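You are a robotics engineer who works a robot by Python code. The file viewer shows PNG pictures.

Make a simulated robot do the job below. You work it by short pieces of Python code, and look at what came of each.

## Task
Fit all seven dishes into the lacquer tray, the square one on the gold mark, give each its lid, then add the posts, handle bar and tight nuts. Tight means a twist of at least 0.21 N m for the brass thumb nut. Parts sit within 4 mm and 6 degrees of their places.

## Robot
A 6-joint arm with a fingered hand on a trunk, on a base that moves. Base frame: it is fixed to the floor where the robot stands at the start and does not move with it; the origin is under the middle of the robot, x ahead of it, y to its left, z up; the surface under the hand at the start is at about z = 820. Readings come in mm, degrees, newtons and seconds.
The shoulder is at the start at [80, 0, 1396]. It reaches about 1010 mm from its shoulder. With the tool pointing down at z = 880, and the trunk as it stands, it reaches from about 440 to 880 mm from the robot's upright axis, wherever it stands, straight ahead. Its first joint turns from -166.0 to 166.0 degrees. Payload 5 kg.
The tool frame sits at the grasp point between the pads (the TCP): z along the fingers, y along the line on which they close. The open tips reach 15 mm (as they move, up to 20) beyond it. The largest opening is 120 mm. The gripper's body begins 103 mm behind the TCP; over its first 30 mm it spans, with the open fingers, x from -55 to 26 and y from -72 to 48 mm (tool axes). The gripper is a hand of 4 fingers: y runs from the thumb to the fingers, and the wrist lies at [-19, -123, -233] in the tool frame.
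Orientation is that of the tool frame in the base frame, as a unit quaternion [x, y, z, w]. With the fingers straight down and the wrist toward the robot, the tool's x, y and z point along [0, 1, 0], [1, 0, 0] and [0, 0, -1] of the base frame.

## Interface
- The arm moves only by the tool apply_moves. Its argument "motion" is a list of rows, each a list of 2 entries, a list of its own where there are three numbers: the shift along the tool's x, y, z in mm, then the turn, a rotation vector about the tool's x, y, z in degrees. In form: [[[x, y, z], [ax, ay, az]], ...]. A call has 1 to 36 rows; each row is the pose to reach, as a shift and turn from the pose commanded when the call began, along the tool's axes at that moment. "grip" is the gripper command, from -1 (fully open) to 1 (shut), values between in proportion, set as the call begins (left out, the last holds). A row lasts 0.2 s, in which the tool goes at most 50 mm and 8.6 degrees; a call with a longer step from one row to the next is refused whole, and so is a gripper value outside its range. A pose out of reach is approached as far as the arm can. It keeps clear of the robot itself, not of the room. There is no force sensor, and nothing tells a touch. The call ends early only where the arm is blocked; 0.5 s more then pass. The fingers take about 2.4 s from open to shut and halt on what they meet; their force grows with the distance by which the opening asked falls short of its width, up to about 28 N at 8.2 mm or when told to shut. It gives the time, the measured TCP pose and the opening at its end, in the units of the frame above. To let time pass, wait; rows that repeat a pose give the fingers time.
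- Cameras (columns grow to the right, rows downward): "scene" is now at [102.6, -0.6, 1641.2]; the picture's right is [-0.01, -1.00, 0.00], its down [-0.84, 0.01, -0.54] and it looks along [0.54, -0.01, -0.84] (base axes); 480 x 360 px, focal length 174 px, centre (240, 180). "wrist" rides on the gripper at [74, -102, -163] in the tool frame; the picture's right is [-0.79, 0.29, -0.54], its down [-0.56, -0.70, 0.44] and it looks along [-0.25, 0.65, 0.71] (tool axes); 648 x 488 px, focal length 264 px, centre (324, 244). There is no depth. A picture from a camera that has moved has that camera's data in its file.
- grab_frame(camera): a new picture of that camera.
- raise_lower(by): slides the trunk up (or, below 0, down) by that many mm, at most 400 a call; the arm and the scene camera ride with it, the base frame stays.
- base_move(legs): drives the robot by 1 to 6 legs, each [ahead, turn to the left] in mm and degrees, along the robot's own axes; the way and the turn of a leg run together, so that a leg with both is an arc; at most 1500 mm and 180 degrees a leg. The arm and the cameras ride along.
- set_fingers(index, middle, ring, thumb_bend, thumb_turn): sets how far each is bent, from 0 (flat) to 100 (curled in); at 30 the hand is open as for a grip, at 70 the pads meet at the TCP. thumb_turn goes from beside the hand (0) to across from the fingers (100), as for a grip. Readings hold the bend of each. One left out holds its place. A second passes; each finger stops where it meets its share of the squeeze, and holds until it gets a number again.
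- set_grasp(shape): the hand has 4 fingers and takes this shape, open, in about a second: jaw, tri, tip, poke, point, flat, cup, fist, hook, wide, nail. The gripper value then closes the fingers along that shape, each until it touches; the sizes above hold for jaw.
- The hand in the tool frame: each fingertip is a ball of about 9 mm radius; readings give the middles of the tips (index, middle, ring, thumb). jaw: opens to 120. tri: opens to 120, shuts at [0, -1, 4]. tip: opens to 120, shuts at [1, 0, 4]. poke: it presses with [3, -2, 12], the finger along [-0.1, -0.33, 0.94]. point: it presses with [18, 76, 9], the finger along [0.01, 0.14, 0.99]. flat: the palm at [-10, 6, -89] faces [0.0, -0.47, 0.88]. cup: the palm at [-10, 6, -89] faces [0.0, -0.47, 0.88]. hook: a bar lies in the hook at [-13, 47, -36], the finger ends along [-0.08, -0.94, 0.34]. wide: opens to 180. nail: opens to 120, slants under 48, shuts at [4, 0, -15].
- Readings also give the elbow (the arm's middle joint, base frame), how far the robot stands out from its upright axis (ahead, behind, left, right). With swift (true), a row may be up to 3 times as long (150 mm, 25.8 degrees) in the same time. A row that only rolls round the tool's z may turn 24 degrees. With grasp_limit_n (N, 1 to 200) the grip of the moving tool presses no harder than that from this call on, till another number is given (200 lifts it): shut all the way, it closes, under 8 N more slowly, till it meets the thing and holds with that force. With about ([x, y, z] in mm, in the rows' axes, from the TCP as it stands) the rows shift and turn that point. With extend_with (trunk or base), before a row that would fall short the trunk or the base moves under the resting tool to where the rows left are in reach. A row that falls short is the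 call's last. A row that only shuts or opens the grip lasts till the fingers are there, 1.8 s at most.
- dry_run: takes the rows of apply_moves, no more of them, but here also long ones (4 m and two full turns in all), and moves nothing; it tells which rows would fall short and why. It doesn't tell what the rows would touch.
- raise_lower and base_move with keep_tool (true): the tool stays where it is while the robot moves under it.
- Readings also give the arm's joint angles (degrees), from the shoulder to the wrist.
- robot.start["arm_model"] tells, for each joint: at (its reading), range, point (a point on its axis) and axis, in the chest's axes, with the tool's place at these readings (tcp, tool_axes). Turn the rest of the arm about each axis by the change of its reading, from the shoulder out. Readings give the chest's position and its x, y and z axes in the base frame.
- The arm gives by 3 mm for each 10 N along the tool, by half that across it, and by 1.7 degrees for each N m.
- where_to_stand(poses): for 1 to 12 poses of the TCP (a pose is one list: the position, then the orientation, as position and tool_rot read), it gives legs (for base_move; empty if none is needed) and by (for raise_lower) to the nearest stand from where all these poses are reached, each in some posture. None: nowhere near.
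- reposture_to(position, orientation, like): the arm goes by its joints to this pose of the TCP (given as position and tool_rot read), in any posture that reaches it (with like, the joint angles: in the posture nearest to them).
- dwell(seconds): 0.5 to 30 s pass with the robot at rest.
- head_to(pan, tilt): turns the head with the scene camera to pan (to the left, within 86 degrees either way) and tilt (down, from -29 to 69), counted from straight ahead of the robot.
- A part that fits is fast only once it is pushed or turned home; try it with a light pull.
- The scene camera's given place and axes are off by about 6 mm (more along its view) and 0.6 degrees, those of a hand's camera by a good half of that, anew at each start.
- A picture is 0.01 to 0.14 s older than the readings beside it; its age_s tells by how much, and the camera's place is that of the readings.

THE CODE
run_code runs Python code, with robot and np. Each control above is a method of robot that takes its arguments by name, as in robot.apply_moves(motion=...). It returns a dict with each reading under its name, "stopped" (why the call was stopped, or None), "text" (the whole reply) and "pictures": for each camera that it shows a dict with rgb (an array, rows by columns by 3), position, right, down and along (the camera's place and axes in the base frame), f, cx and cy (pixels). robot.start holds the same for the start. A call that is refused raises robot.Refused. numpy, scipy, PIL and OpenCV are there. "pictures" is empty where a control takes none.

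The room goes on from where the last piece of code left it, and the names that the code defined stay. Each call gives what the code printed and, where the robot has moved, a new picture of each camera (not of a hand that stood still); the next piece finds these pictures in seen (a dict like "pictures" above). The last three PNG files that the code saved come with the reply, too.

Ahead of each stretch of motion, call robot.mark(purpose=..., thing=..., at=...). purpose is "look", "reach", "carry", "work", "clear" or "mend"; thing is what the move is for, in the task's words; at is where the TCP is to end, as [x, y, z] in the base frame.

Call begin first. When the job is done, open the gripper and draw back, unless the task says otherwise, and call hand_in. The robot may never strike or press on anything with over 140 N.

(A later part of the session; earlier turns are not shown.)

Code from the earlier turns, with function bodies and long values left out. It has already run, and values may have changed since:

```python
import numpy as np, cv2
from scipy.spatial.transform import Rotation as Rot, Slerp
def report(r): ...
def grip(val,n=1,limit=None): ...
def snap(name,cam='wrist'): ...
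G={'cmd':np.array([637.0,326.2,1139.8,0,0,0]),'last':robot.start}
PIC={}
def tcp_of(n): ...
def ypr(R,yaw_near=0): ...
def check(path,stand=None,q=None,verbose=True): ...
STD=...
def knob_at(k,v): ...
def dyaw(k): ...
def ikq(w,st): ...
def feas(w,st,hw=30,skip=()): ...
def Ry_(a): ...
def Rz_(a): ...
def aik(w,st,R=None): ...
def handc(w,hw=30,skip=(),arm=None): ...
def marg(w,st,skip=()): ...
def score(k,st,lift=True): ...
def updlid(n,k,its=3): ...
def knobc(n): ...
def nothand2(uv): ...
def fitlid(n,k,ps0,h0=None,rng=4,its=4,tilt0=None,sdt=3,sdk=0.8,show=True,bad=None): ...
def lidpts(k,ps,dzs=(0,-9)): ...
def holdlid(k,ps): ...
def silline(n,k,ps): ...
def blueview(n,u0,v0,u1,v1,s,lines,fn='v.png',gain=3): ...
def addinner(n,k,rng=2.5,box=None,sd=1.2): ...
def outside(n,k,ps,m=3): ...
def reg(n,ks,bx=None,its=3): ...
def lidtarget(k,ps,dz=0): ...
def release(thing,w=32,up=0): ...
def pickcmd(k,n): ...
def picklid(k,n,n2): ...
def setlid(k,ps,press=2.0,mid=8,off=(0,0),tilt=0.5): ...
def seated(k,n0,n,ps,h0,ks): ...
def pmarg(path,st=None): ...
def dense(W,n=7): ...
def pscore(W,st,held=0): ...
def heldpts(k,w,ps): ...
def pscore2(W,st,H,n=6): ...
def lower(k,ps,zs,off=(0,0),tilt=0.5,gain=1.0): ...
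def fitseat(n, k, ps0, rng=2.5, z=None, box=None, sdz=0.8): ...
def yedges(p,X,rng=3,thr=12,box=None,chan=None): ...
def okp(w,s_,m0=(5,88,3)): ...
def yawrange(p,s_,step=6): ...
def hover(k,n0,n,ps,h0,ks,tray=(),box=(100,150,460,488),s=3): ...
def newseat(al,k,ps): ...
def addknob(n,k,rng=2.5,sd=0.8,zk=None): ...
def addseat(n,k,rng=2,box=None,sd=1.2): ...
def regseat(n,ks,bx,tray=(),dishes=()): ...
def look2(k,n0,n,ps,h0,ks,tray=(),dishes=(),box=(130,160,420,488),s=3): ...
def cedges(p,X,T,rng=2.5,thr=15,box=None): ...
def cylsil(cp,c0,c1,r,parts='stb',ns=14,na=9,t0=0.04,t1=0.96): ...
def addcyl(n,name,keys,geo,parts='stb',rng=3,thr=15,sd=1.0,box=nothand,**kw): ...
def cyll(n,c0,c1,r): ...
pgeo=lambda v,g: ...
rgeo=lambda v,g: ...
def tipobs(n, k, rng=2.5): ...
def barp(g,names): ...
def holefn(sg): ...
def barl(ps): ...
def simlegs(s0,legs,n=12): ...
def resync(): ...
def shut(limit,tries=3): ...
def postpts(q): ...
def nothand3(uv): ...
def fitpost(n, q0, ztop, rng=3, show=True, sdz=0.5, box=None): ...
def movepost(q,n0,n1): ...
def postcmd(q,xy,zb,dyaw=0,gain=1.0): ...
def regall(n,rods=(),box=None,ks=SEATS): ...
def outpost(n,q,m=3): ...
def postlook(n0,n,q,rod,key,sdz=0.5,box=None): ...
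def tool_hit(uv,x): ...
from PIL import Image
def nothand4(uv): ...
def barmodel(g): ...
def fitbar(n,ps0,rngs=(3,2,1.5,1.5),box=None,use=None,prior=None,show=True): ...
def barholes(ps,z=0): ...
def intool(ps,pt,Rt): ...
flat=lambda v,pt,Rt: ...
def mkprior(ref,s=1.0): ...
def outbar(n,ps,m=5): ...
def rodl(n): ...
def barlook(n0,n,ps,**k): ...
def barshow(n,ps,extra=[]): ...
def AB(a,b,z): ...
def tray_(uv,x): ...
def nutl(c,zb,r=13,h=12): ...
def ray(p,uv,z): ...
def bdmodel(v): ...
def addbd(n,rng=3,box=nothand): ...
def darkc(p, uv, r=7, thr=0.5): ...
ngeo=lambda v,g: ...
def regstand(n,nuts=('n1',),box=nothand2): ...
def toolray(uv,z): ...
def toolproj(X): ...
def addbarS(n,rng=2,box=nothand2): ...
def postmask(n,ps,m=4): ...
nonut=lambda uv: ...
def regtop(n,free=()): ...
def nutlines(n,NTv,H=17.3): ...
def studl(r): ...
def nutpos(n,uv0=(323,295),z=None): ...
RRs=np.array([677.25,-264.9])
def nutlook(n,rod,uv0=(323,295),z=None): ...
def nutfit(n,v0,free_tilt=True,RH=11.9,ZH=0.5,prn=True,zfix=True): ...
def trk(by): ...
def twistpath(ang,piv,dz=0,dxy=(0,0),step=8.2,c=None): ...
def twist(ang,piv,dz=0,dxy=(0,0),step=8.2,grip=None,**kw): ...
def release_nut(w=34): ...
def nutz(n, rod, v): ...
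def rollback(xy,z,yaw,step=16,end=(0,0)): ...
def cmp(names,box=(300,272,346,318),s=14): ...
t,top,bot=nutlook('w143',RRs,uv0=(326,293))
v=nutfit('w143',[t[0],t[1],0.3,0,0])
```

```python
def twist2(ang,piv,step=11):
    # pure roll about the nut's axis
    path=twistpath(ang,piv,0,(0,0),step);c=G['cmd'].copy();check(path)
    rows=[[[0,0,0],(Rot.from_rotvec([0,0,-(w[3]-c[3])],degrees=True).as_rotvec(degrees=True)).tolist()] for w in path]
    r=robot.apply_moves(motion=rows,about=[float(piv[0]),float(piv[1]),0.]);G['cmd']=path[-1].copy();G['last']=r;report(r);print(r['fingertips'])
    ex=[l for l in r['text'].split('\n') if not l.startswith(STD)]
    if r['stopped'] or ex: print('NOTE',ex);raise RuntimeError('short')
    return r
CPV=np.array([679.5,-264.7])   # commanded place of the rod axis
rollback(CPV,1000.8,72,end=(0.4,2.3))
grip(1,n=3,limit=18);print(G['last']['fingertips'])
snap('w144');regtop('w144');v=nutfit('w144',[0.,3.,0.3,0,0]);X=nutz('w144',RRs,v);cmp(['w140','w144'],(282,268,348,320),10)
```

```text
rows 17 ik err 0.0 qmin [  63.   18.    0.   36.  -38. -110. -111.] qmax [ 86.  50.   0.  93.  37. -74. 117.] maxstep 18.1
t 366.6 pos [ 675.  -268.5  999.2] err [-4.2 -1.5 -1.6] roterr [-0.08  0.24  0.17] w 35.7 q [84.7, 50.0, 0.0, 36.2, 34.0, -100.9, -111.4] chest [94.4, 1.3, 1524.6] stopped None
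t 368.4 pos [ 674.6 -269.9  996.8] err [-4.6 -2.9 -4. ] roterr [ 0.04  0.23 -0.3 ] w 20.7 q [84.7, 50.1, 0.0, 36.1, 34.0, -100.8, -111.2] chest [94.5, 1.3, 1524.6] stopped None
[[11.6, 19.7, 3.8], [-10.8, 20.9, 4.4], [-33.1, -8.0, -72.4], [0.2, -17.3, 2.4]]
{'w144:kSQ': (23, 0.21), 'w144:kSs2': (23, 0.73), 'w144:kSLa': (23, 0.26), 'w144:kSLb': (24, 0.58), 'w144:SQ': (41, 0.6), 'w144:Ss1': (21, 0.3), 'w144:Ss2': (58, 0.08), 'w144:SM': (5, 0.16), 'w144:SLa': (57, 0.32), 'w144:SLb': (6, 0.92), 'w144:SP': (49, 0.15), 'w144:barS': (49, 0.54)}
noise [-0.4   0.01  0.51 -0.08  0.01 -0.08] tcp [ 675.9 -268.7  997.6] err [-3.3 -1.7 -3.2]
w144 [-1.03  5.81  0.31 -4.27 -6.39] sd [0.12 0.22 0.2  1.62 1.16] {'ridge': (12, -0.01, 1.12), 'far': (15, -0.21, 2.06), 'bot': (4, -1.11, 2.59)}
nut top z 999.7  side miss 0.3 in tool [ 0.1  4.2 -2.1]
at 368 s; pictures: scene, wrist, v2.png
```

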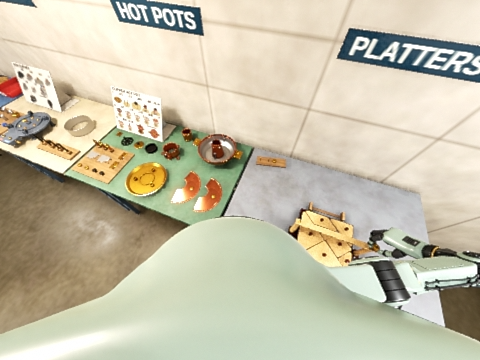

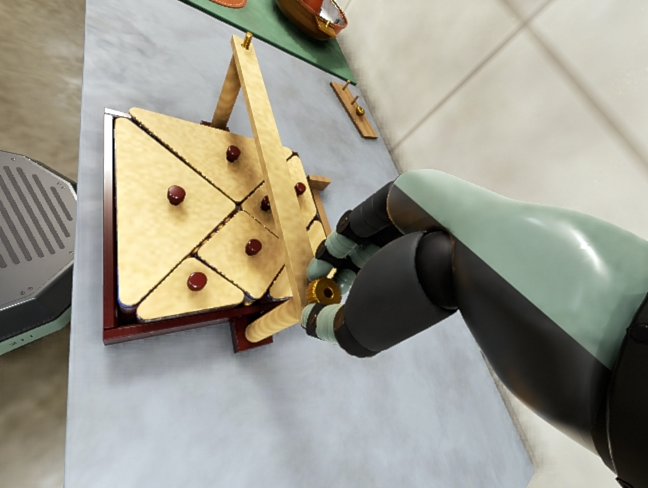

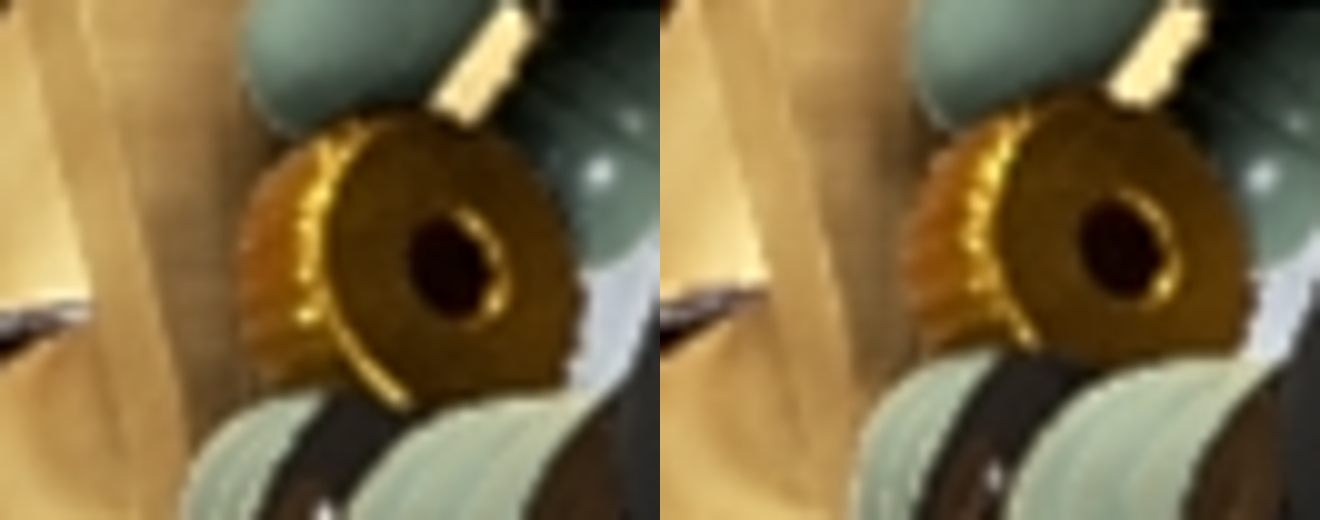

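```python
twist2(-144,(0.4,2.4))
snap('w145');regtop('w145');print(ypr(tcp_of('w145')[1],-72).round(2),ypr(tcp_of('w141')[1],-72).round(2),ypr(tcp_of('w136')[1],-72).round(2));cmp(['w136','w141','w145'],(308,278,344,312),14)
```

```text
rows 15 ik err 0.0 qmin [  67.   17.    0.   42.  -27. -100. -106.] qmax [ 86.  47.   0.  94.  37. -74.  45.] maxstep 12.5
t 372.1 pos [ 677.2 -261.9  997.1] err [-1.2  0.5 -3.7] roterr [-0.32 -0.17 -0.17] w 18.7 q [67.0, 20.1, 0.0, 89.2, -27.1, -83.1, 45.3] chest [94.9, 2.1, 1524.6] stopped None
[[11.5, 18.7, 5.2], [-10.4, 19.7, 4.0], [-32.5, -5.3, -77.8], [0.9, -17.2, 2.3]]
{'w145:kSQ': (22, 0.33), 'w145:kSs2': (14, 0.16), 'w145:kSM': (18, 0.24), 'w145:SQ': (15, 0.23), 'w145:Ss1': (9, 0.8), 'w145:Ss2': (40, 0.16), 'w145:SM': (84, 0.18), 'w145:SLa': (10, 0.14), 'w145:SP': (8, 0.21), 'w145:barS': (13, 0.33)}
noise [ 0.11  0.25  0.32 -0.02  0.05 -0.03] tcp [ 676.5 -261.7  998.5] err [-1.9  0.7 -2.3]
[-72.13   0.47  -0.04] [-72.25   0.19   0.24] [-71.91   0.53  -0.15]
at 372 s; pictures: scene, wrist, v2.png
```

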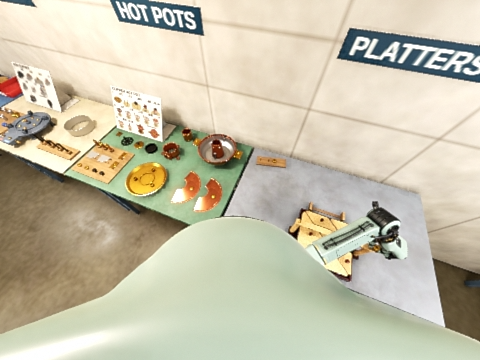

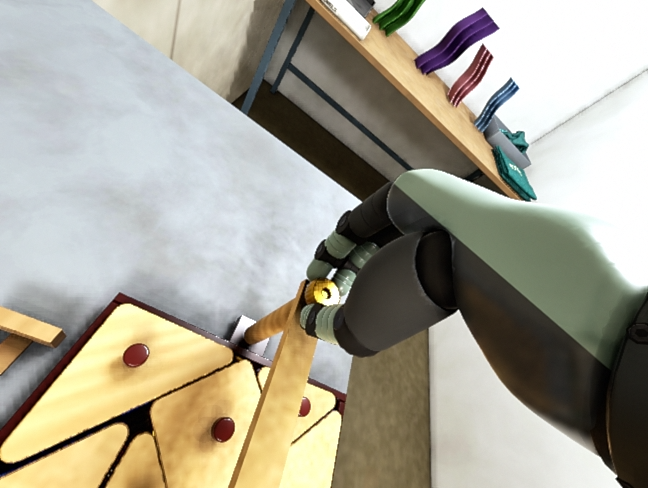

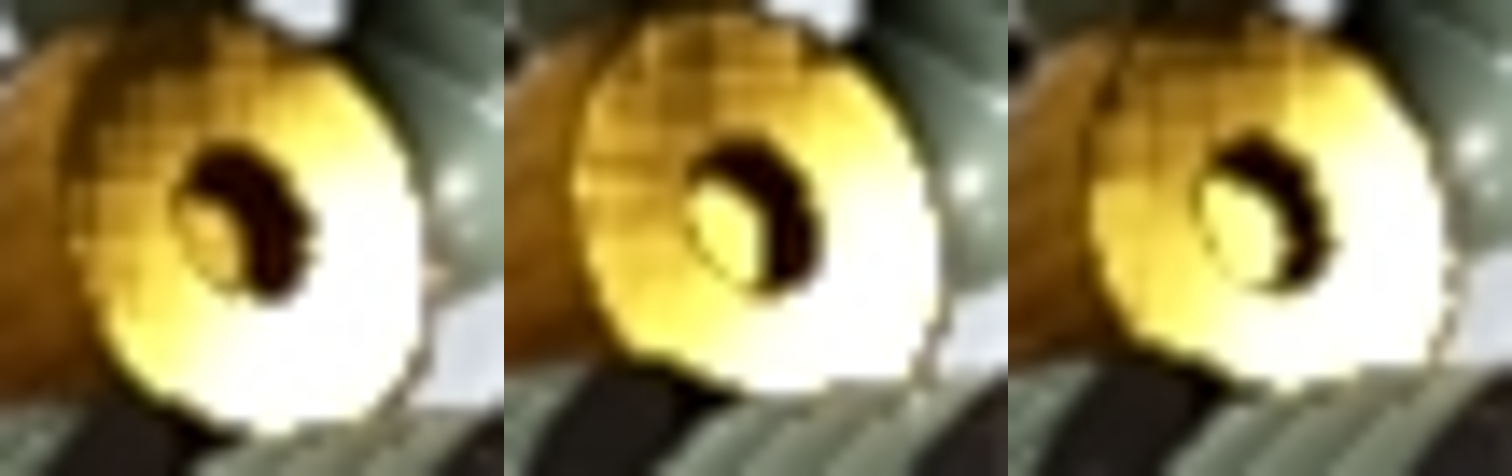

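```python
twist2(-76,(0.4,2.4))
snap('w146');regtop('w146');y1=ypr(tcp_of('w146')[1],-148);v=nutfit('w146',[0.,3.5,0.3,0,0]);X=nutz('w146',RRs,v)
print(y1.round(2));cmp(['w137','w142','w146'],(300,272,346,318),10)
```

```text
rows 8 ik err 0.0 qmin [  63.   22.    0.   41.  -38. -110.   51.] qmax [ 66.  48.   0.  87. -29. -86. 122.] maxstep 11.5
t 374.0 pos [ 680.  -265.2  997.4] err [-1.4 -2.2 -3.4] roterr [-0.32 -0.35  0.1 ] w 20.4 q [64.1, 46.7, 0.0, 42.8, -31.1, -110.4, 121.6] chest [94.9, -0.0, 1524.4] stopped None
[[10.5, 19.4, 3.9], [-11.5, 20.1, 3.2], [-32.5, -5.3, -77.8], [-0.2, -17.1, 2.6]]
{'w146:kSQ': (23, 0.56), 'w146:kSs1': (18, 0.27), 'w146:kSM': (23, 0.63), 'w146:kSLb': (23, 0.95), 'w146:SQ': (44, 0.42), 'w146:Ss1': (25, 0.31), 'w146:SM': (21, 0.23), 'w146:SLa': (14, 0.24), 'w146:SP': (13, 0.23), 'w146:barS': (30, 0.43)}
noise [ 0.42  1.27  1.01  0.09 -0.19  0.08] tcp [ 680.5 -263.1  997.4] err [-0.9 -0.1 -3.4]
w146 [-0.96  4.94  0.24 -1.18 -3.23] sd [0.12 0.21 0.21 1.12 1.07] {'ridge': (13, 0.1, 0.58), 'far': (15, 0.13, 2.61), 'bot': (8, -2.08, 1.31)}
nut top z 999.0  side miss 0.1 in tool [-0.1  3.7 -1.6]
[-147.83    0.02    0.63]
at 374 s; pictures: scene, wrist, v2.png
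```

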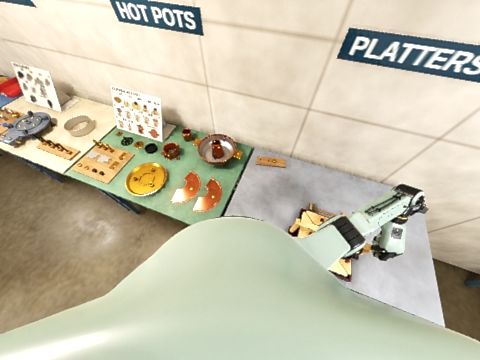

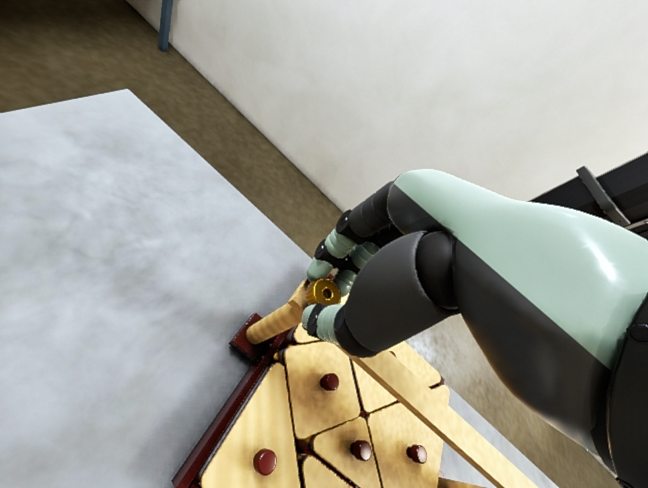

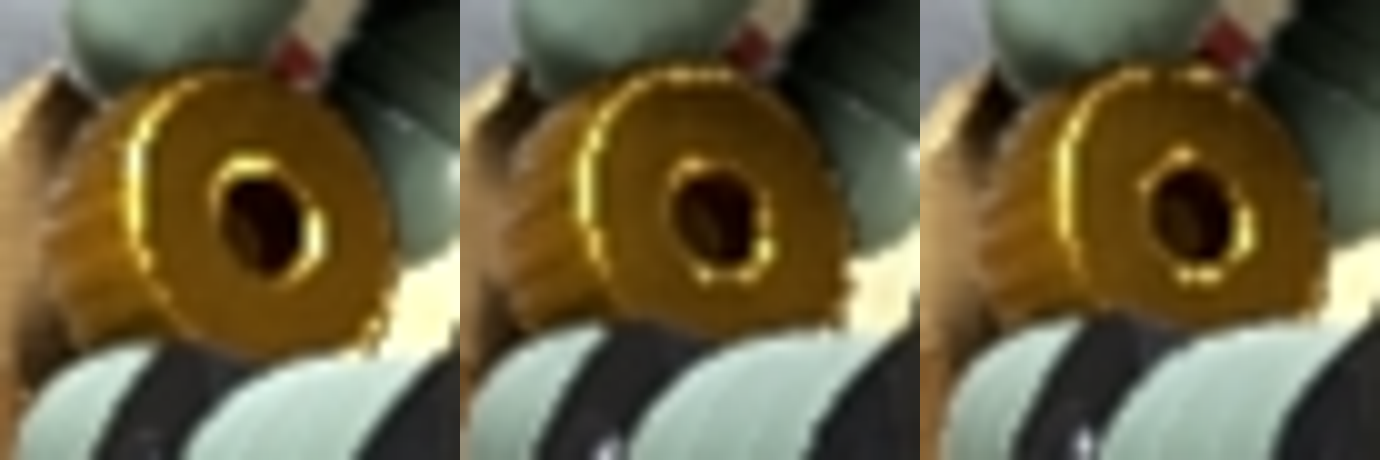

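```python
release_nut();snap('w147');regtop('w147');print('yaw held/free',y1.round(2),ypr(tcp_of('w147')[1],-148).round(2))
v=nutfit('w147',[0.,4.5,0.3,0,0]);X=nutz('w147',RRs,v)
CPV=np.array([679.5,-264.3])
rollback(CPV,1000.0,72,end=(0.4,2.3))
grip(1,n=3,limit=20);print(G['last']['fingertips'])
twist2(-144,(0.4,2.4))
snap('w148');regtop('w148');print(ypr(tcp_of('w148')[1],-72).round(2));cmp(['w141','w145','w148'],(308,278,344,312),14)
```

```text
t 374.6 pos [ 679.2 -264.   997.6] err [-2.2 -1.  -3.2] roterr [-0.21 -0.14  0.  ] w 19.4 q [64.1, 47.0, 0.0, 42.3, -31.0, -110.4, 121.7] chest [94.2, 1.3, 1524.3] stopped None
t 376.1 pos [ 677.7 -264.   999.1] err [-3.7 -1.  -1.7] roterr [0.  0.  0.1] w 35.4 q [64.2, 46.8, 0.0, 42.6, -31.0, -110.7, 121.2] chest [93.3, 1.2, 1524.3] stopped None
[[11.5, 26.0, 4.5], [-10.6, 25.9, 3.9], [-33.1, -8.6, -67.1], [-0.1, -28.6, 3.0]]
{'w147:kSQ': (24, 0.37), 'w147:kSs1': (18, 0.27), 'w147:kSM': (23, 0.66), 'w147:kSLb': (23, 0.86), 'w147:SQ': (41, 0.39), 'w147:Ss1': (28, 0.32), 'w147:SM': (21, 0.2), 'w147:SLa': (14, 0.28), 'w147:SP': (12, 0.19), 'w147:barS': (33, 0.62)}
noise [ 0.52  2.15 -0.16 -0.13 -0.2  -0.  ] tcp [ 677.3 -263.2  997.7] err [-4.  -0.2 -3.1]
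yaw held/free [-147.83    0.02    0.63] [-147.93   -0.08    0.05]
w147 [ 1.09  1.69  0.22 -1.81 -0.75] sd [0.11 0.2  0.23 1.11 0.97] {'ridge': (13, 0.1, 0.62), 'far': (16, -0.88, 2.34), 'bot': (8, -1.6, 0.77)}
nut top z 998.5  side miss 0.2 in tool [ 1.5  1.  -0.8]
rows 17 ik err 0.0 qmin [  63.   18.    0.   35.  -38. -110. -111.] qmax [ 86.  51.   0.  93.  37. -74. 117.] maxstep 18.1
t 379.9 pos [ 674.3 -267.3  997.1] err [-4.9 -0.7 -2.9] roterr [-0.08  0.24  0.17] w 33.9 q [84.6, 50.0, 0.0, 36.2, 34.0, -100.9, -111.4] chest [93.2, 1.0, 1524.3] stopped None
t 381.9 pos [ 675.8 -266.8  996.8] err [-3.4 -0.2 -3.2] roterr [-0.06  0.36 -0.06] w 17.2 q [84.6, 50.0, 0.0, 36.1, 34.1, -100.7, -111.3] chest [93.4, 1.6, 1524.3] stopped None
[[11.7, 16.9, 4.8], [-11.6, 18.2, 4.1], [-33.6, -6.8, -75.8], [1.1, -18.7, 2.8]]
rows 15 ik err 0.0 qmin [  67.   18.    0.   41.  -27. -100. -106.] qmax [ 86.  48.   0.  93.  37. -74.  45.] maxstep 12.5
t 385.2 pos [ 676.1 -262.9  997.2] err [-2.3 -0.9 -2.8] roterr [-0.17 -0.38 -0.39] w 14.7 q [67.1, 20.0, 0.0, 89.3, -26.9, -82.9, 45.4] chest [94.9, 0.7, 1523.8] stopped None
[[12.2, 16.9, 6.1], [-10.7, 18.4, 4.6], [-33.1, -4.4, -77.5], [0.6, -17.7, 3.6]]
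{'w148:kSQ': (22, 0.39), 'w148:kSs2': (15, 0.12), 'w148:kSM': (22, 0.32), 'w148:SQ': (14, 0.18), 'w148:Ss1': (11, 0.8), 'w148:Ss2': (40, 0.15), 'w148:SM': (84, 0.18), 'w148:SLa': (10, 0.16), 'w148:SP': (8, 0.24), 'w148:barS': (14, 0.31)}
noise [ 0.37  0.01 -0.92 -0.04  0.02 -0.17] tcp [ 676.6 -263.3  997.6] err [-1.9 -1.3 -2.4]
[-72.23   0.28   0.29]
at 385 s; pictures: scene, wrist, v2.png
```

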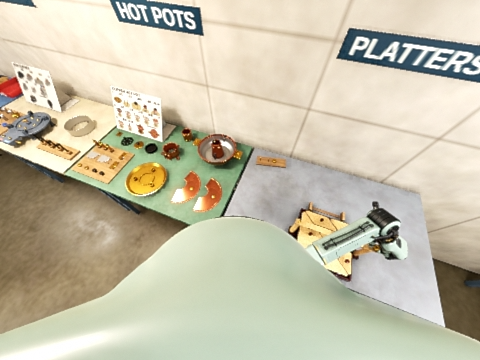

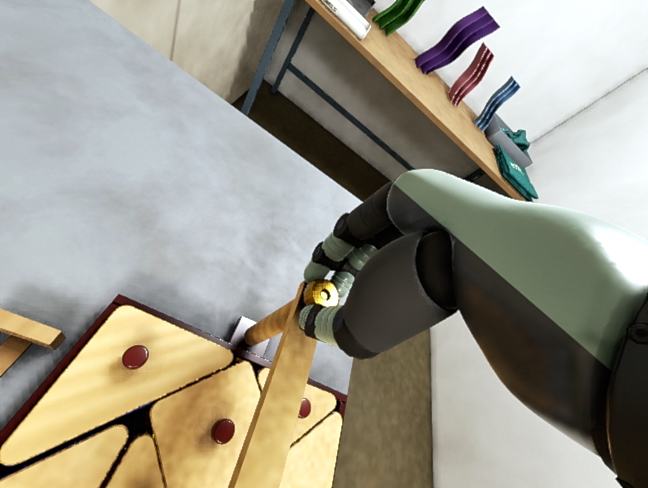

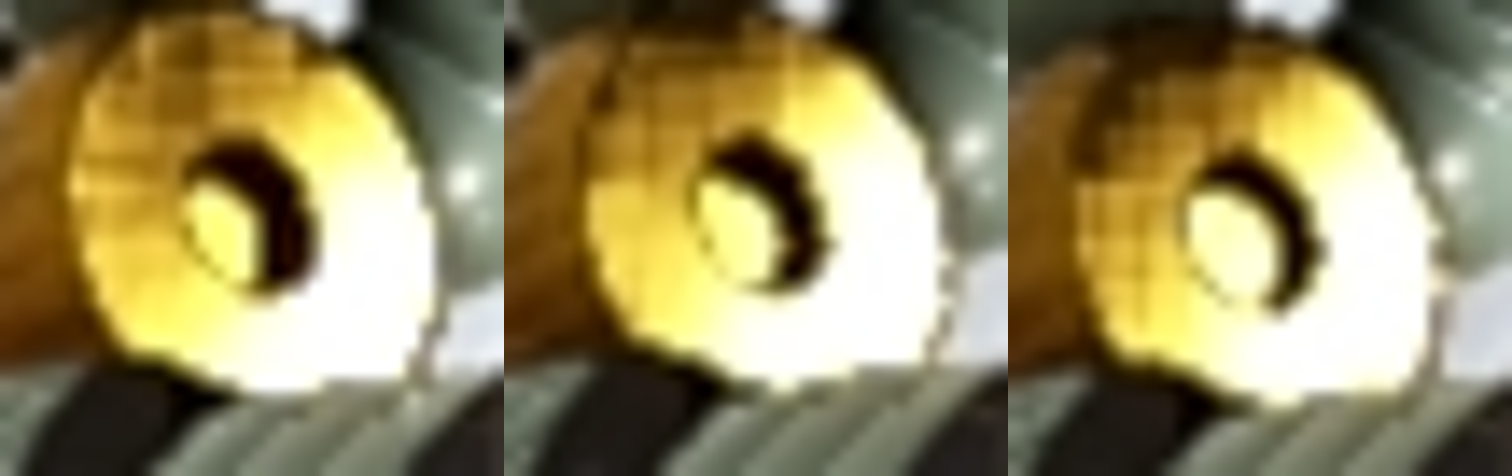

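```python
import io,contextlib
def quiet(f,*a,**k):
    with contextlib.redirect_stdout(io.StringIO()): return f(*a,**k)
def gauge(n,rod,v0=(0.3,3.2)):
    snap(n);quiet(regtop,n);pt,Rt=tcp_of(n);v=quiet(nutfit,n,[*v0,0.3,0,0]);print(n,'tcp',pt.round(1),'err',(pt-G['cmd'][:3]).round(1),'ypr-cmd',(ypr(Rt,G['cmd'][3])-G['cmd'][3:]).round(2),'app',v[:2].round(1),end=' ');return nutz(n,rod,v)
twist2(-76,(0.4,2.4));X=gauge('w149',RRs)
cmp(['w142','w146','w149'],(300,272,346,318),10)
```

```text
rows 8 ik err 0.0 qmin [  63.   22.    0.   42.  -38. -111.   51.] qmax [ 66.  47.   0.  87. -29. -86. 122.] maxstep 11.5
t 387.4 pos [ 677.8 -264.4  996.5] err [-3.6 -1.8 -3.5] roterr [ 0.    0.   -0.15] w 15.0 q [64.2, 46.9, 0.0, 42.3, -30.8, -110.6, 121.6] chest [94.5, 0.4, 1523.8] stopped None
[[11.9, 17.9, 5.5], [-11.0, 16.9, 4.5], [-33.1, -4.4, -77.5], [2.3, -19.0, 4.0]]
w149 tcp [ 678.  -263.6  996.8] err [-3.4 -1.  -3.2] ypr-cmd [-0.15  0.07  0.03] app [0.1 2.5] nut top z 998.2  side miss 0.2 in tool [ 0.8  1.4 -1.4]
at 387 s; pictures: scene, wrist, v2.png
```

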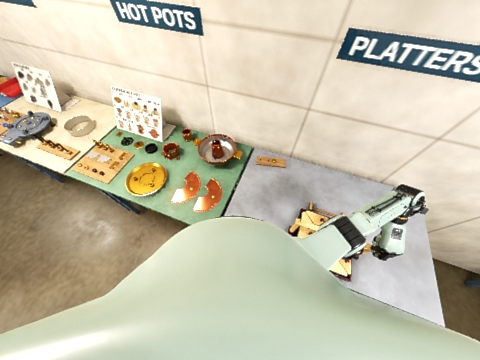

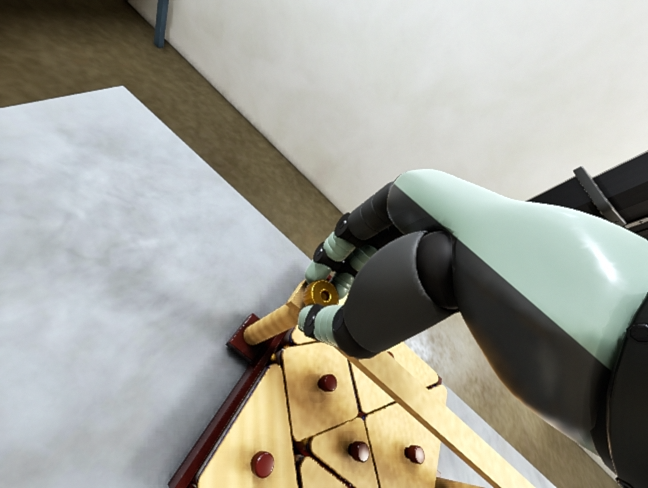

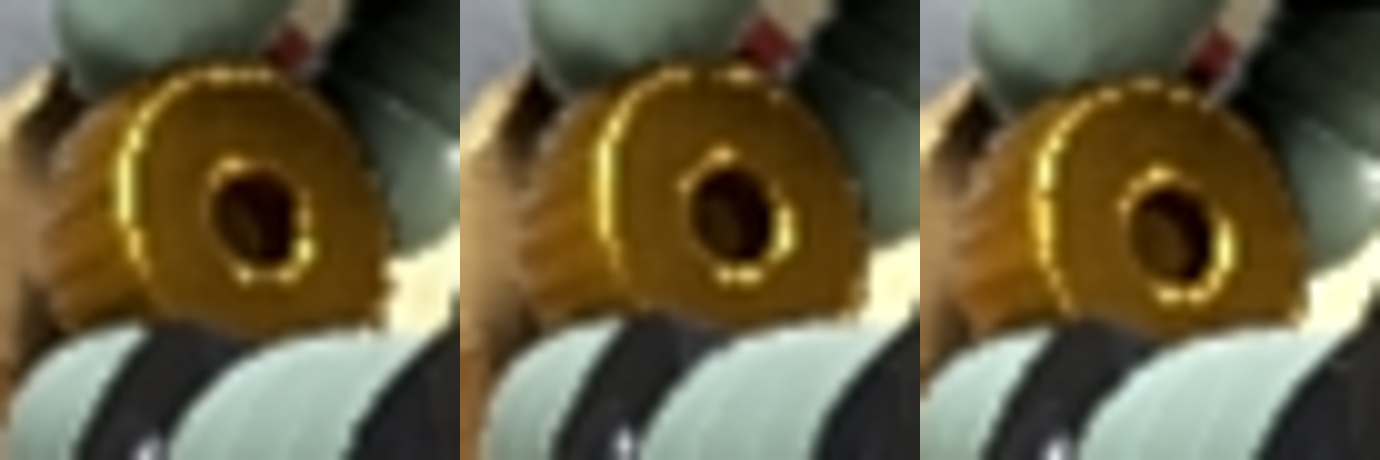

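```python
def regrip(cpv,z,yaw,lim=20,piv=(0.4,2.3)):
    quiet(release_nut);quiet(rollback,cpv,z,yaw,end=piv);quiet(grip,1,n=3,limit=lim);print('gripped',G['last']['width'],G['last']['fingertips'])
regrip(CPV,999.2,72)
quiet(twist2,-144,(0.4,2.4));print(G['last']['fingertips']);X=gauge('w150',RRs);cmp(['w145','w148','w150'],(308,278,344,312),14)
```

```text
gripped 19.6 [[10.8, 18.1, 4.6], [-12.5, 20.0, 3.8], [-33.8, -7.2, -75.4], [0.0, -17.6, 2.4]]
[[10.7, 18.5, 4.7], [-11.9, 18.6, 3.9], [-34.2, -5.2, -77.9], [0.6, -18.7, 2.6]]
w150 tcp [ 676.8 -262.2  997.1] err [-1.6 -0.1 -2.1] ypr-cmd [-0.32  0.37  0.01] app [0.7 5.4] nut top z 998.9  side miss 2.4 in tool [ 1.6  4.1 -1.7]
at 399 s; pictures: scene, wrist, v2.png
```

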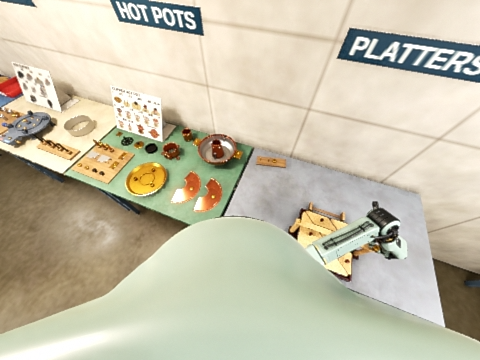

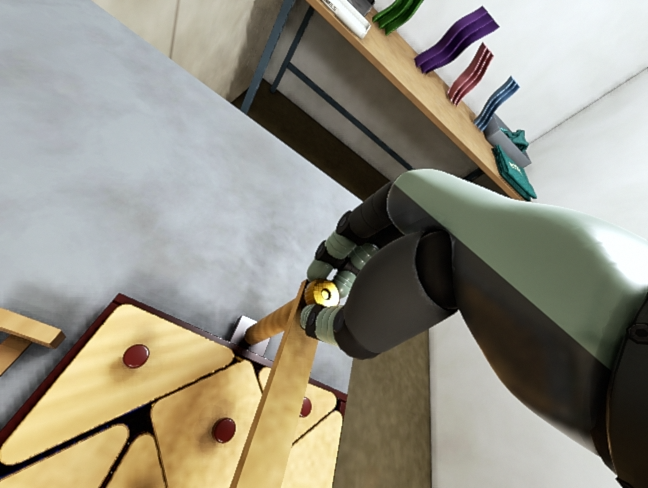

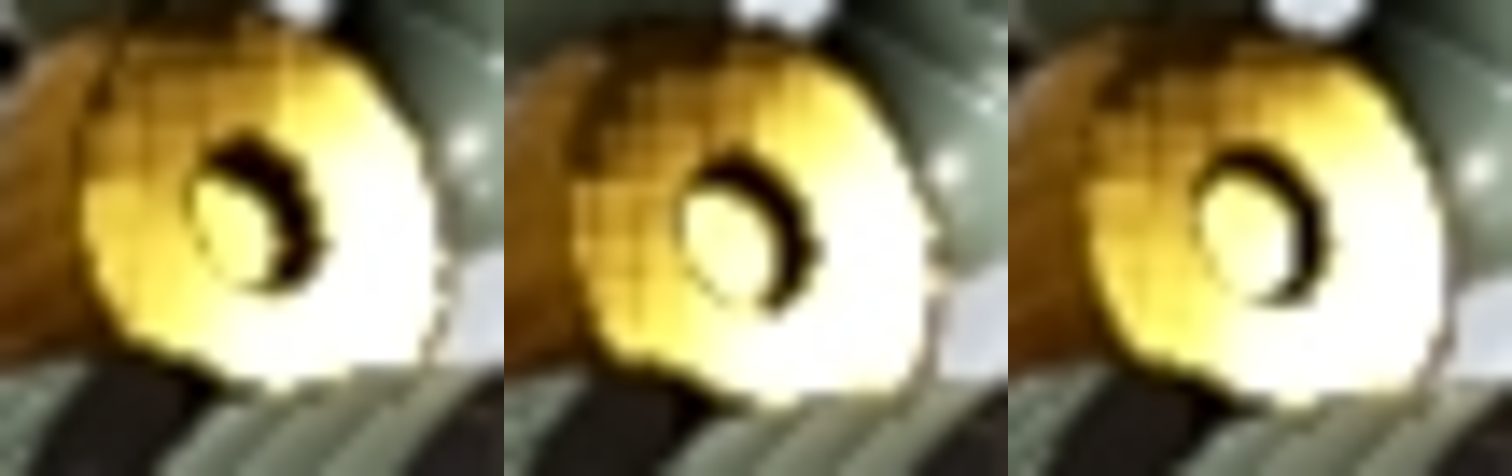

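```python
quiet(twist2,-76,(0.4,2.4));print(G['last']['fingertips']);X=gauge('w151',RRs)
cmp(['w146','w149','w151'],(300,272,346,318),10)
```

```text
[[12.0, 18.1, 4.8], [-11.9, 18.6, 3.9], [-34.2, -5.2, -77.9], [0.5, -17.9, 3.1]]
w151 tcp [ 679.6 -263.2  995.9] err [-1.8 -0.6 -3.3] ypr-cmd [-0.1   0.44  0.49] app [-0.3  3.9] nut top z 997.2  side miss 0.2 in tool [ 0.4  3.  -1.2]
at 401 s; pictures: scene, wrist, v2.png
```

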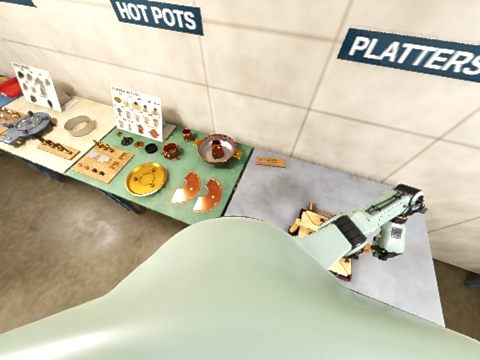

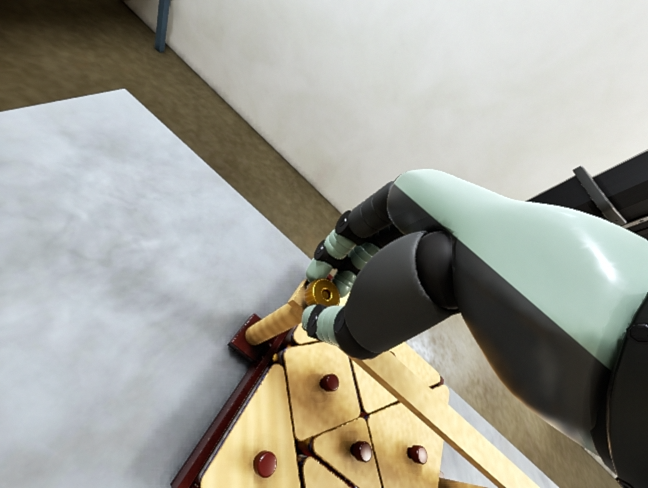

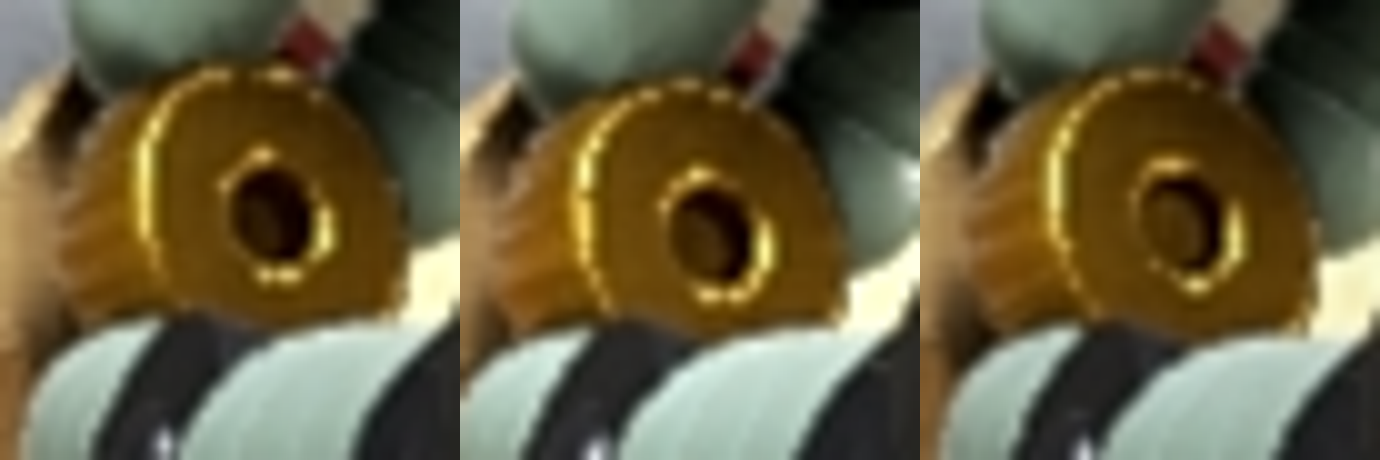

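```python
regrip(CPV,998.6,72,lim=28)
X=gauge('w152',RRs)
quiet(twist2,-144,(0.4,2.4));print(G['last']['width'],G['last']['fingertips']);X=gauge('w153',RRs);cmp(['w148','w150','w153'],(308,278,344,312),14)
```

```text
gripped 20.3 [[10.8, 18.1, 4.0], [-12.0, 17.7, 4.9], [-33.4, -7.5, -74.4], [-0.9, -18.1, 3.2]]
w152 tcp [ 676.8 -267.1  995.9] err [-2.4 -0.5 -2.7] ypr-cmd [-0.2   0.08 -0.11] app [-0.2  3.5] nut top z 997.2  side miss 0.3 in tool [ 0.5  2.4 -1.3]
17.8 [[10.8, 17.9, 5.3], [-11.9, 16.9, 4.1], [-33.5, -5.9, -77.4], [-0.9, -18.1, 3.2]]
w153 tcp [ 676.8 -263.   995.9] err [-1.6 -0.9 -2.7] ypr-cmd [-0.08  0.03  0.11] app [1.  4.1] nut top z 997.1  side miss 2.2 in tool [ 1.7  3.2 -1.1]
at 412 s; pictures: scene, wrist, v2.png
```

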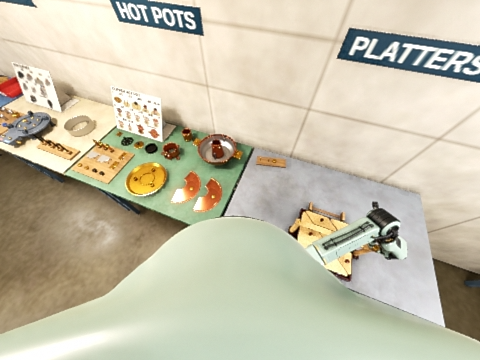

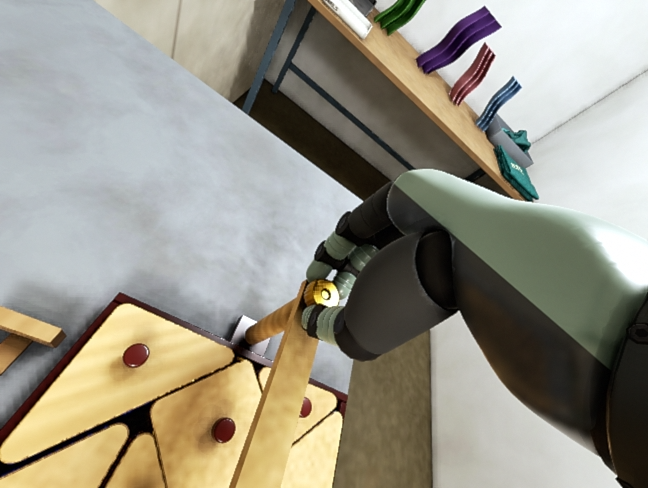

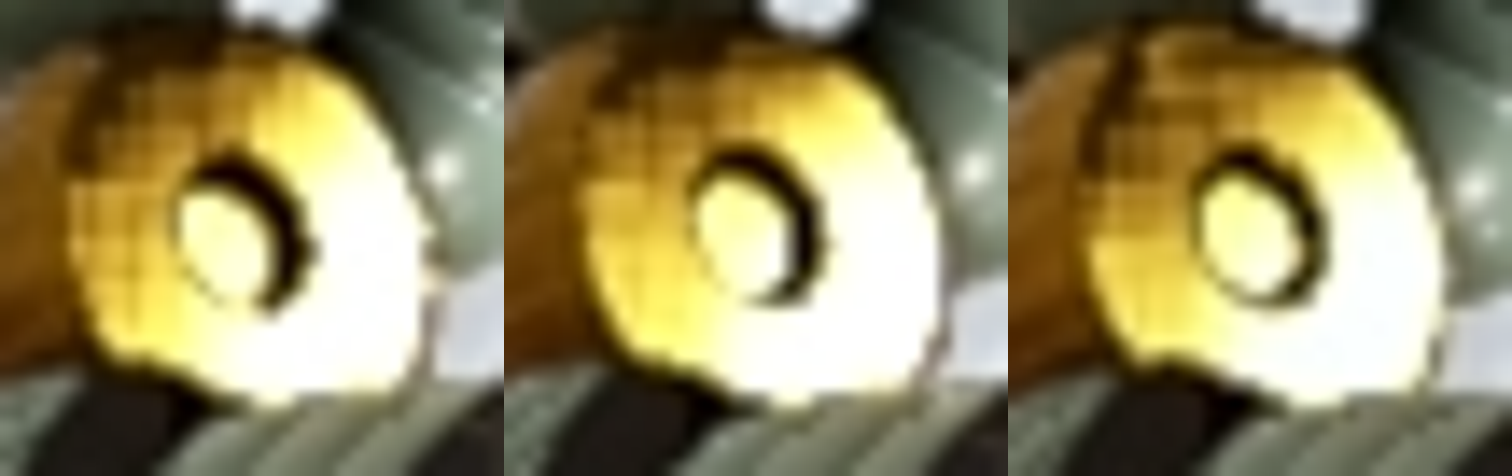

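```python
quiet(twist2,-76,(0.4,2.4));print(G['last']['width'],G['last']['fingertips'],G['last']['joint angles']);X=gauge('w154',RRs)
cmp(['w149','w151','w154'],(300,272,346,318),10)
```

```text
17.7 [[12.2, 17.4, 5.0], [-11.9, 16.9, 4.1], [-33.5, -5.9, -77.4], [-0.9, -18.1, 3.2]] [64.1, 47.3, 0.0, 41.3, -30.8, -110.1, 122.1]
w154 tcp [ 678.9 -262.7  995. ] err [-2.5 -0.1 -3.6] ypr-cmd [-0.17  0.2   0.1 ] app [0.3 3.4] nut top z 996.2  side miss -0.1 in tool [ 1.   2.5 -1.1]
at 415 s; pictures: scene, wrist, v2.png
```

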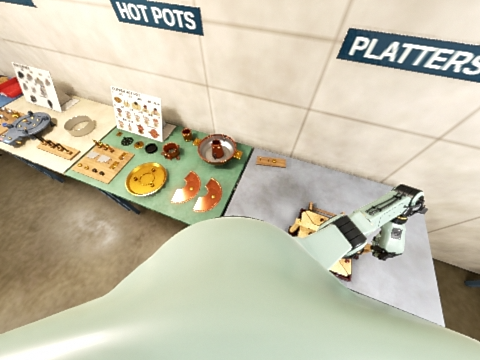

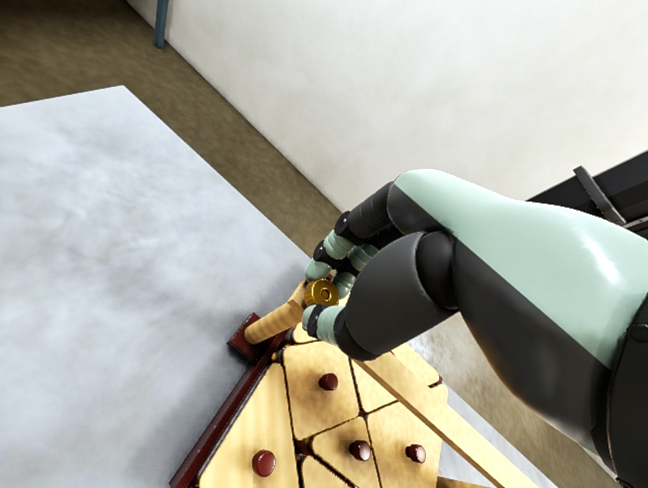

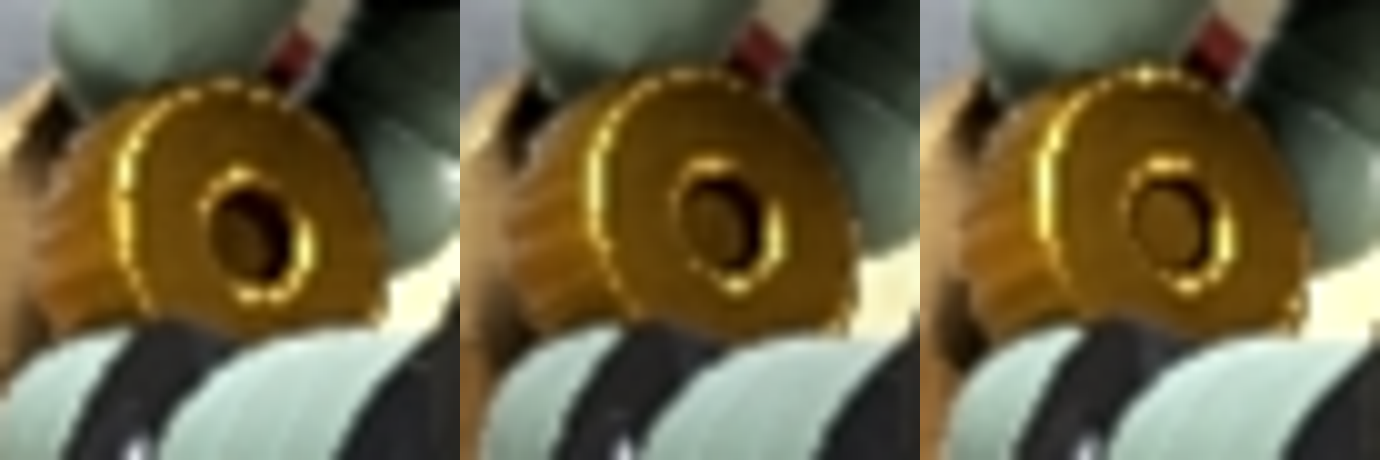

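```python
regrip(CPV,998.0,72,lim=28)
X=gauge('w155',RRs);print(G['last']['joint angles'])
quiet(twist2,-144,(0.4,2.4));print(G['last']['width'],G['last']['fingertips'],G['last']['joint angles']);X=gauge('w156',RRs);cmp(['w150','w153','w156'],(308,278,344,312),14)
```

```text
gripped 21.5 [[11.0, 18.0, 3.9], [-12.6, 17.3, 3.8], [-32.9, -6.6, -74.0], [0.6, -19.2, 3.1]]
w155 tcp [ 676.8 -266.9  995.2] err [-2.4 -0.3 -2.8] ypr-cmd [0.16 0.04 0.02] app [-0.7  3.3] nut top z 996.7  side miss 0.0 in tool [ 0.2  2.1 -1.5]
[84.6, 50.2, 0.0, 35.2, 34.1, -100.3, -111.9]
18.2 [[11.4, 17.7, 5.7], [-12.6, 17.3, 3.8], [-33.2, -5.3, -78.2], [0.2, -18.5, 3.0]] [67.1, 20.1, 0.0, 88.7, -27.0, -82.7, 45.3]
w156 tcp [ 676.6 -262.9  995.2] err [-1.8 -0.9 -2.8] ypr-cmd [-0.1   0.37 -0.06] app [1.3 3.1] nut top z 995.2  side miss 1.7 in tool [1.4 3.  0.1]
at 426 s; pictures: scene, wrist, v2.png
```

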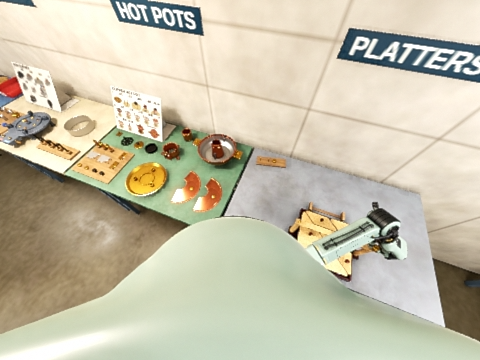

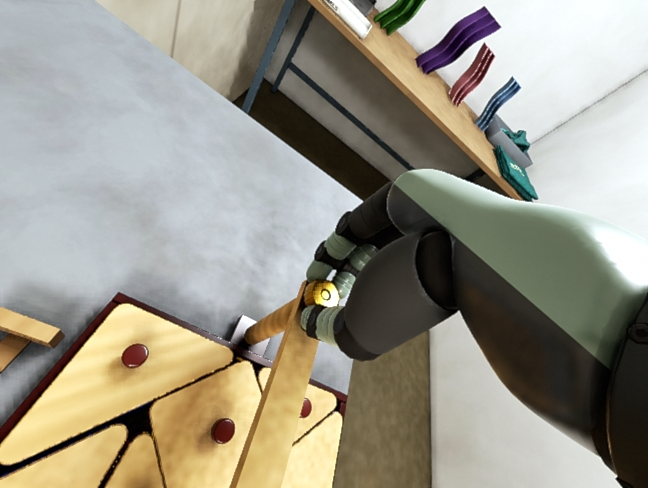

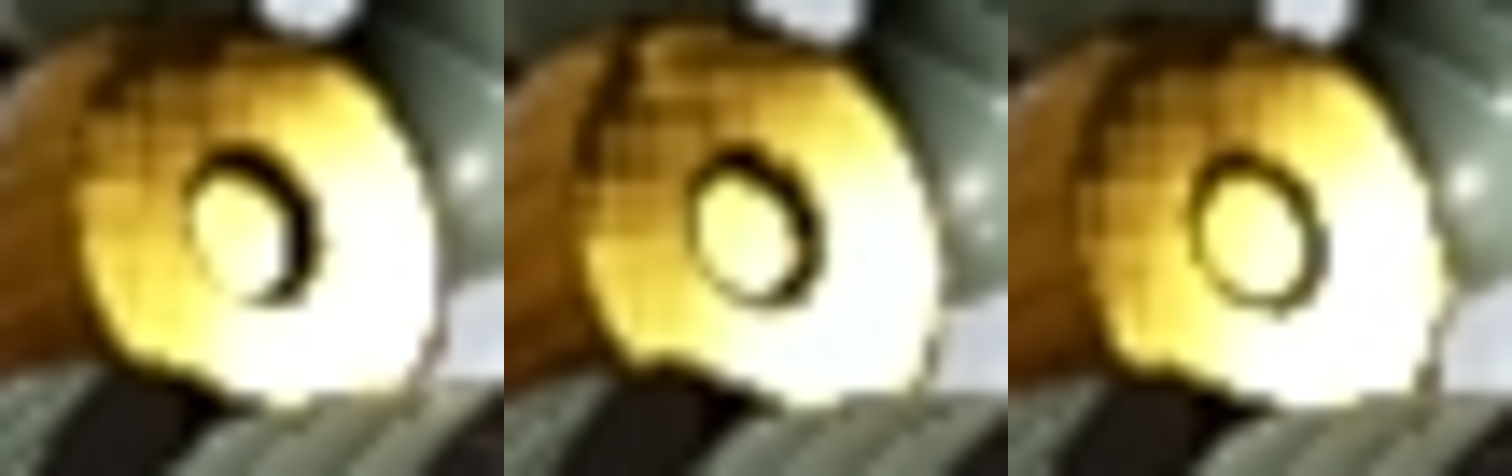

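```python
quiet(twist2,-76,(0.4,2.4));print(G['last']['width'],G['last']['fingertips'],G['last']['joint angles']);X=gauge('w157',RRs)
cmp(['w151','w154','w157'],(300,272,346,318),10)
```

```text
19.5 [[11.0, 17.3, 3.8], [-12.6, 17.3, 3.8], [-33.2, -5.3, -78.2], [-3.7, -17.3, 2.0]] [64.1, 47.2, 0.0, 41.3, -30.9, -109.9, 121.9]
w157 tcp [ 679.3 -265.   994.7] err [-2.  -2.4 -3.3] ypr-cmd [ 0.03 -0.05  0.04] app [-1.1  3.2] nut top z 995.9  side miss 0.9 in tool [-0.4  2.2 -1.2]
at 428 s; pictures: scene, wrist, v2.png
```

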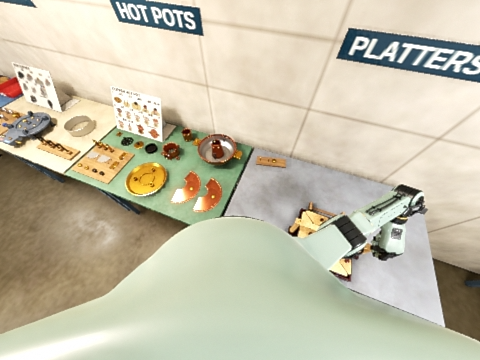

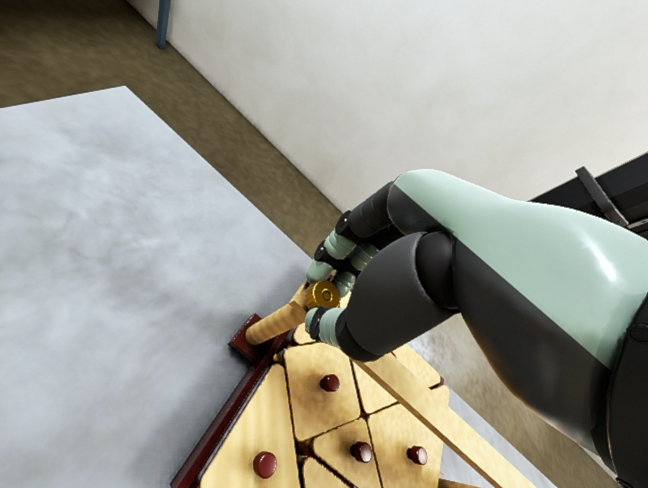

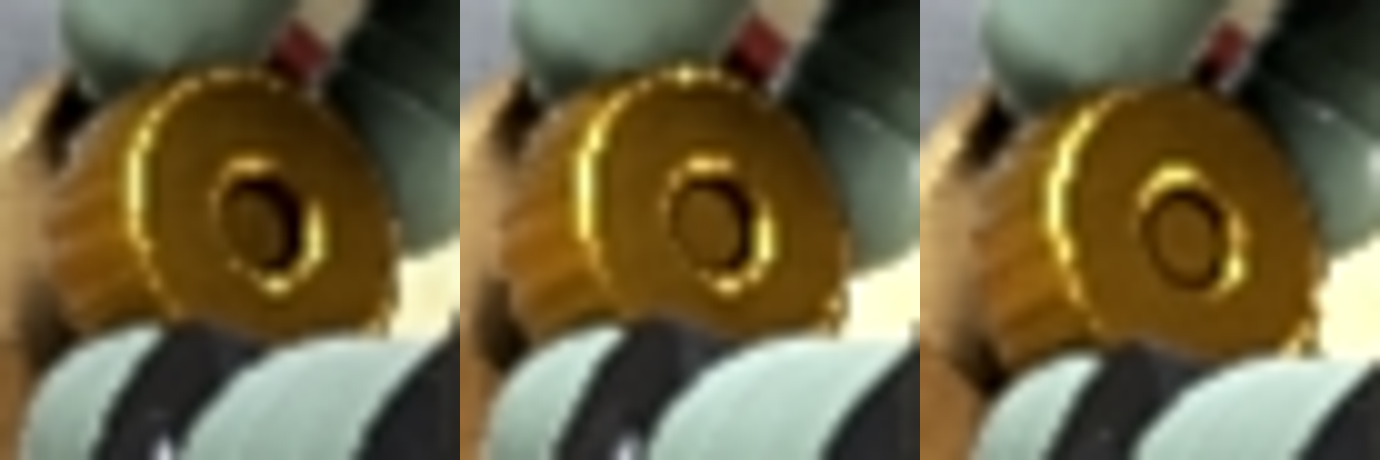

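```python
quiet(release_nut);print(G['last']['fingertips'],G['last']['joint angles']);X=gauge('w158',RRs)
quiet(rollback,CPV,997.8,20,end=(0.4,2.3));X=gauge('w159',RRs);print(G['last']['joint angles'])
quiet(grip,1,n=3,limit=200);print('gripped',G['last']['width'],G['last']['fingertips']);X=gauge('w160',RRs);print(G['last']['joint angles'])
cmp(['w158','w159','w160'],(300,272,346,318),10)
```

```text
[[12.3, 26.2, 5.4], [-10.7, 26.7, 5.3], [-32.8, -8.3, -66.1], [-0.7, -26.6, 3.1]] [64.1, 47.1, 0.0, 41.7, -30.8, -110.2, 121.7]
w158 tcp [ 678.3 -262.8  995.8] err [-3.  -0.2 -2.2] ypr-cmd [ 0.1  -0.18 -0.01] app [1.6 2.4] nut top z 995.5  side miss 0.5 in tool [1.6 2.3 0.3]
w159 tcp [ 674.1 -265.6  995.5] err [-3.3 -0.1 -2.3] ypr-cmd [ 0.09  0.38 -0.33] app [-0.5  4.2] nut top z 996.3  side miss 0.5 in tool [ 0.   3.5 -0.8]
[85.9, 27.5, 0.0, 76.9, 32.5, -85.9, -59.9]
gripped 17.3 [[12.0, 15.1, 3.9], [-11.5, 19.1, 6.0], [-32.7, -7.0, -75.0], [0.9, -18.3, 3.1]]
w160 tcp [ 674.2 -264.1  995.1] err [-3.2  1.4 -2.7] ypr-cmd [ 0.12  0.38 -0.23] app [-1.9  3.8] nut top z 996.2  side miss 0.6 in tool [-1.3  2.9 -1.1]
[85.9, 27.4, 0.0, 76.9, 32.6, -86.0, -59.8]
at 435 s; pictures: scene, wrist, v2.png
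```

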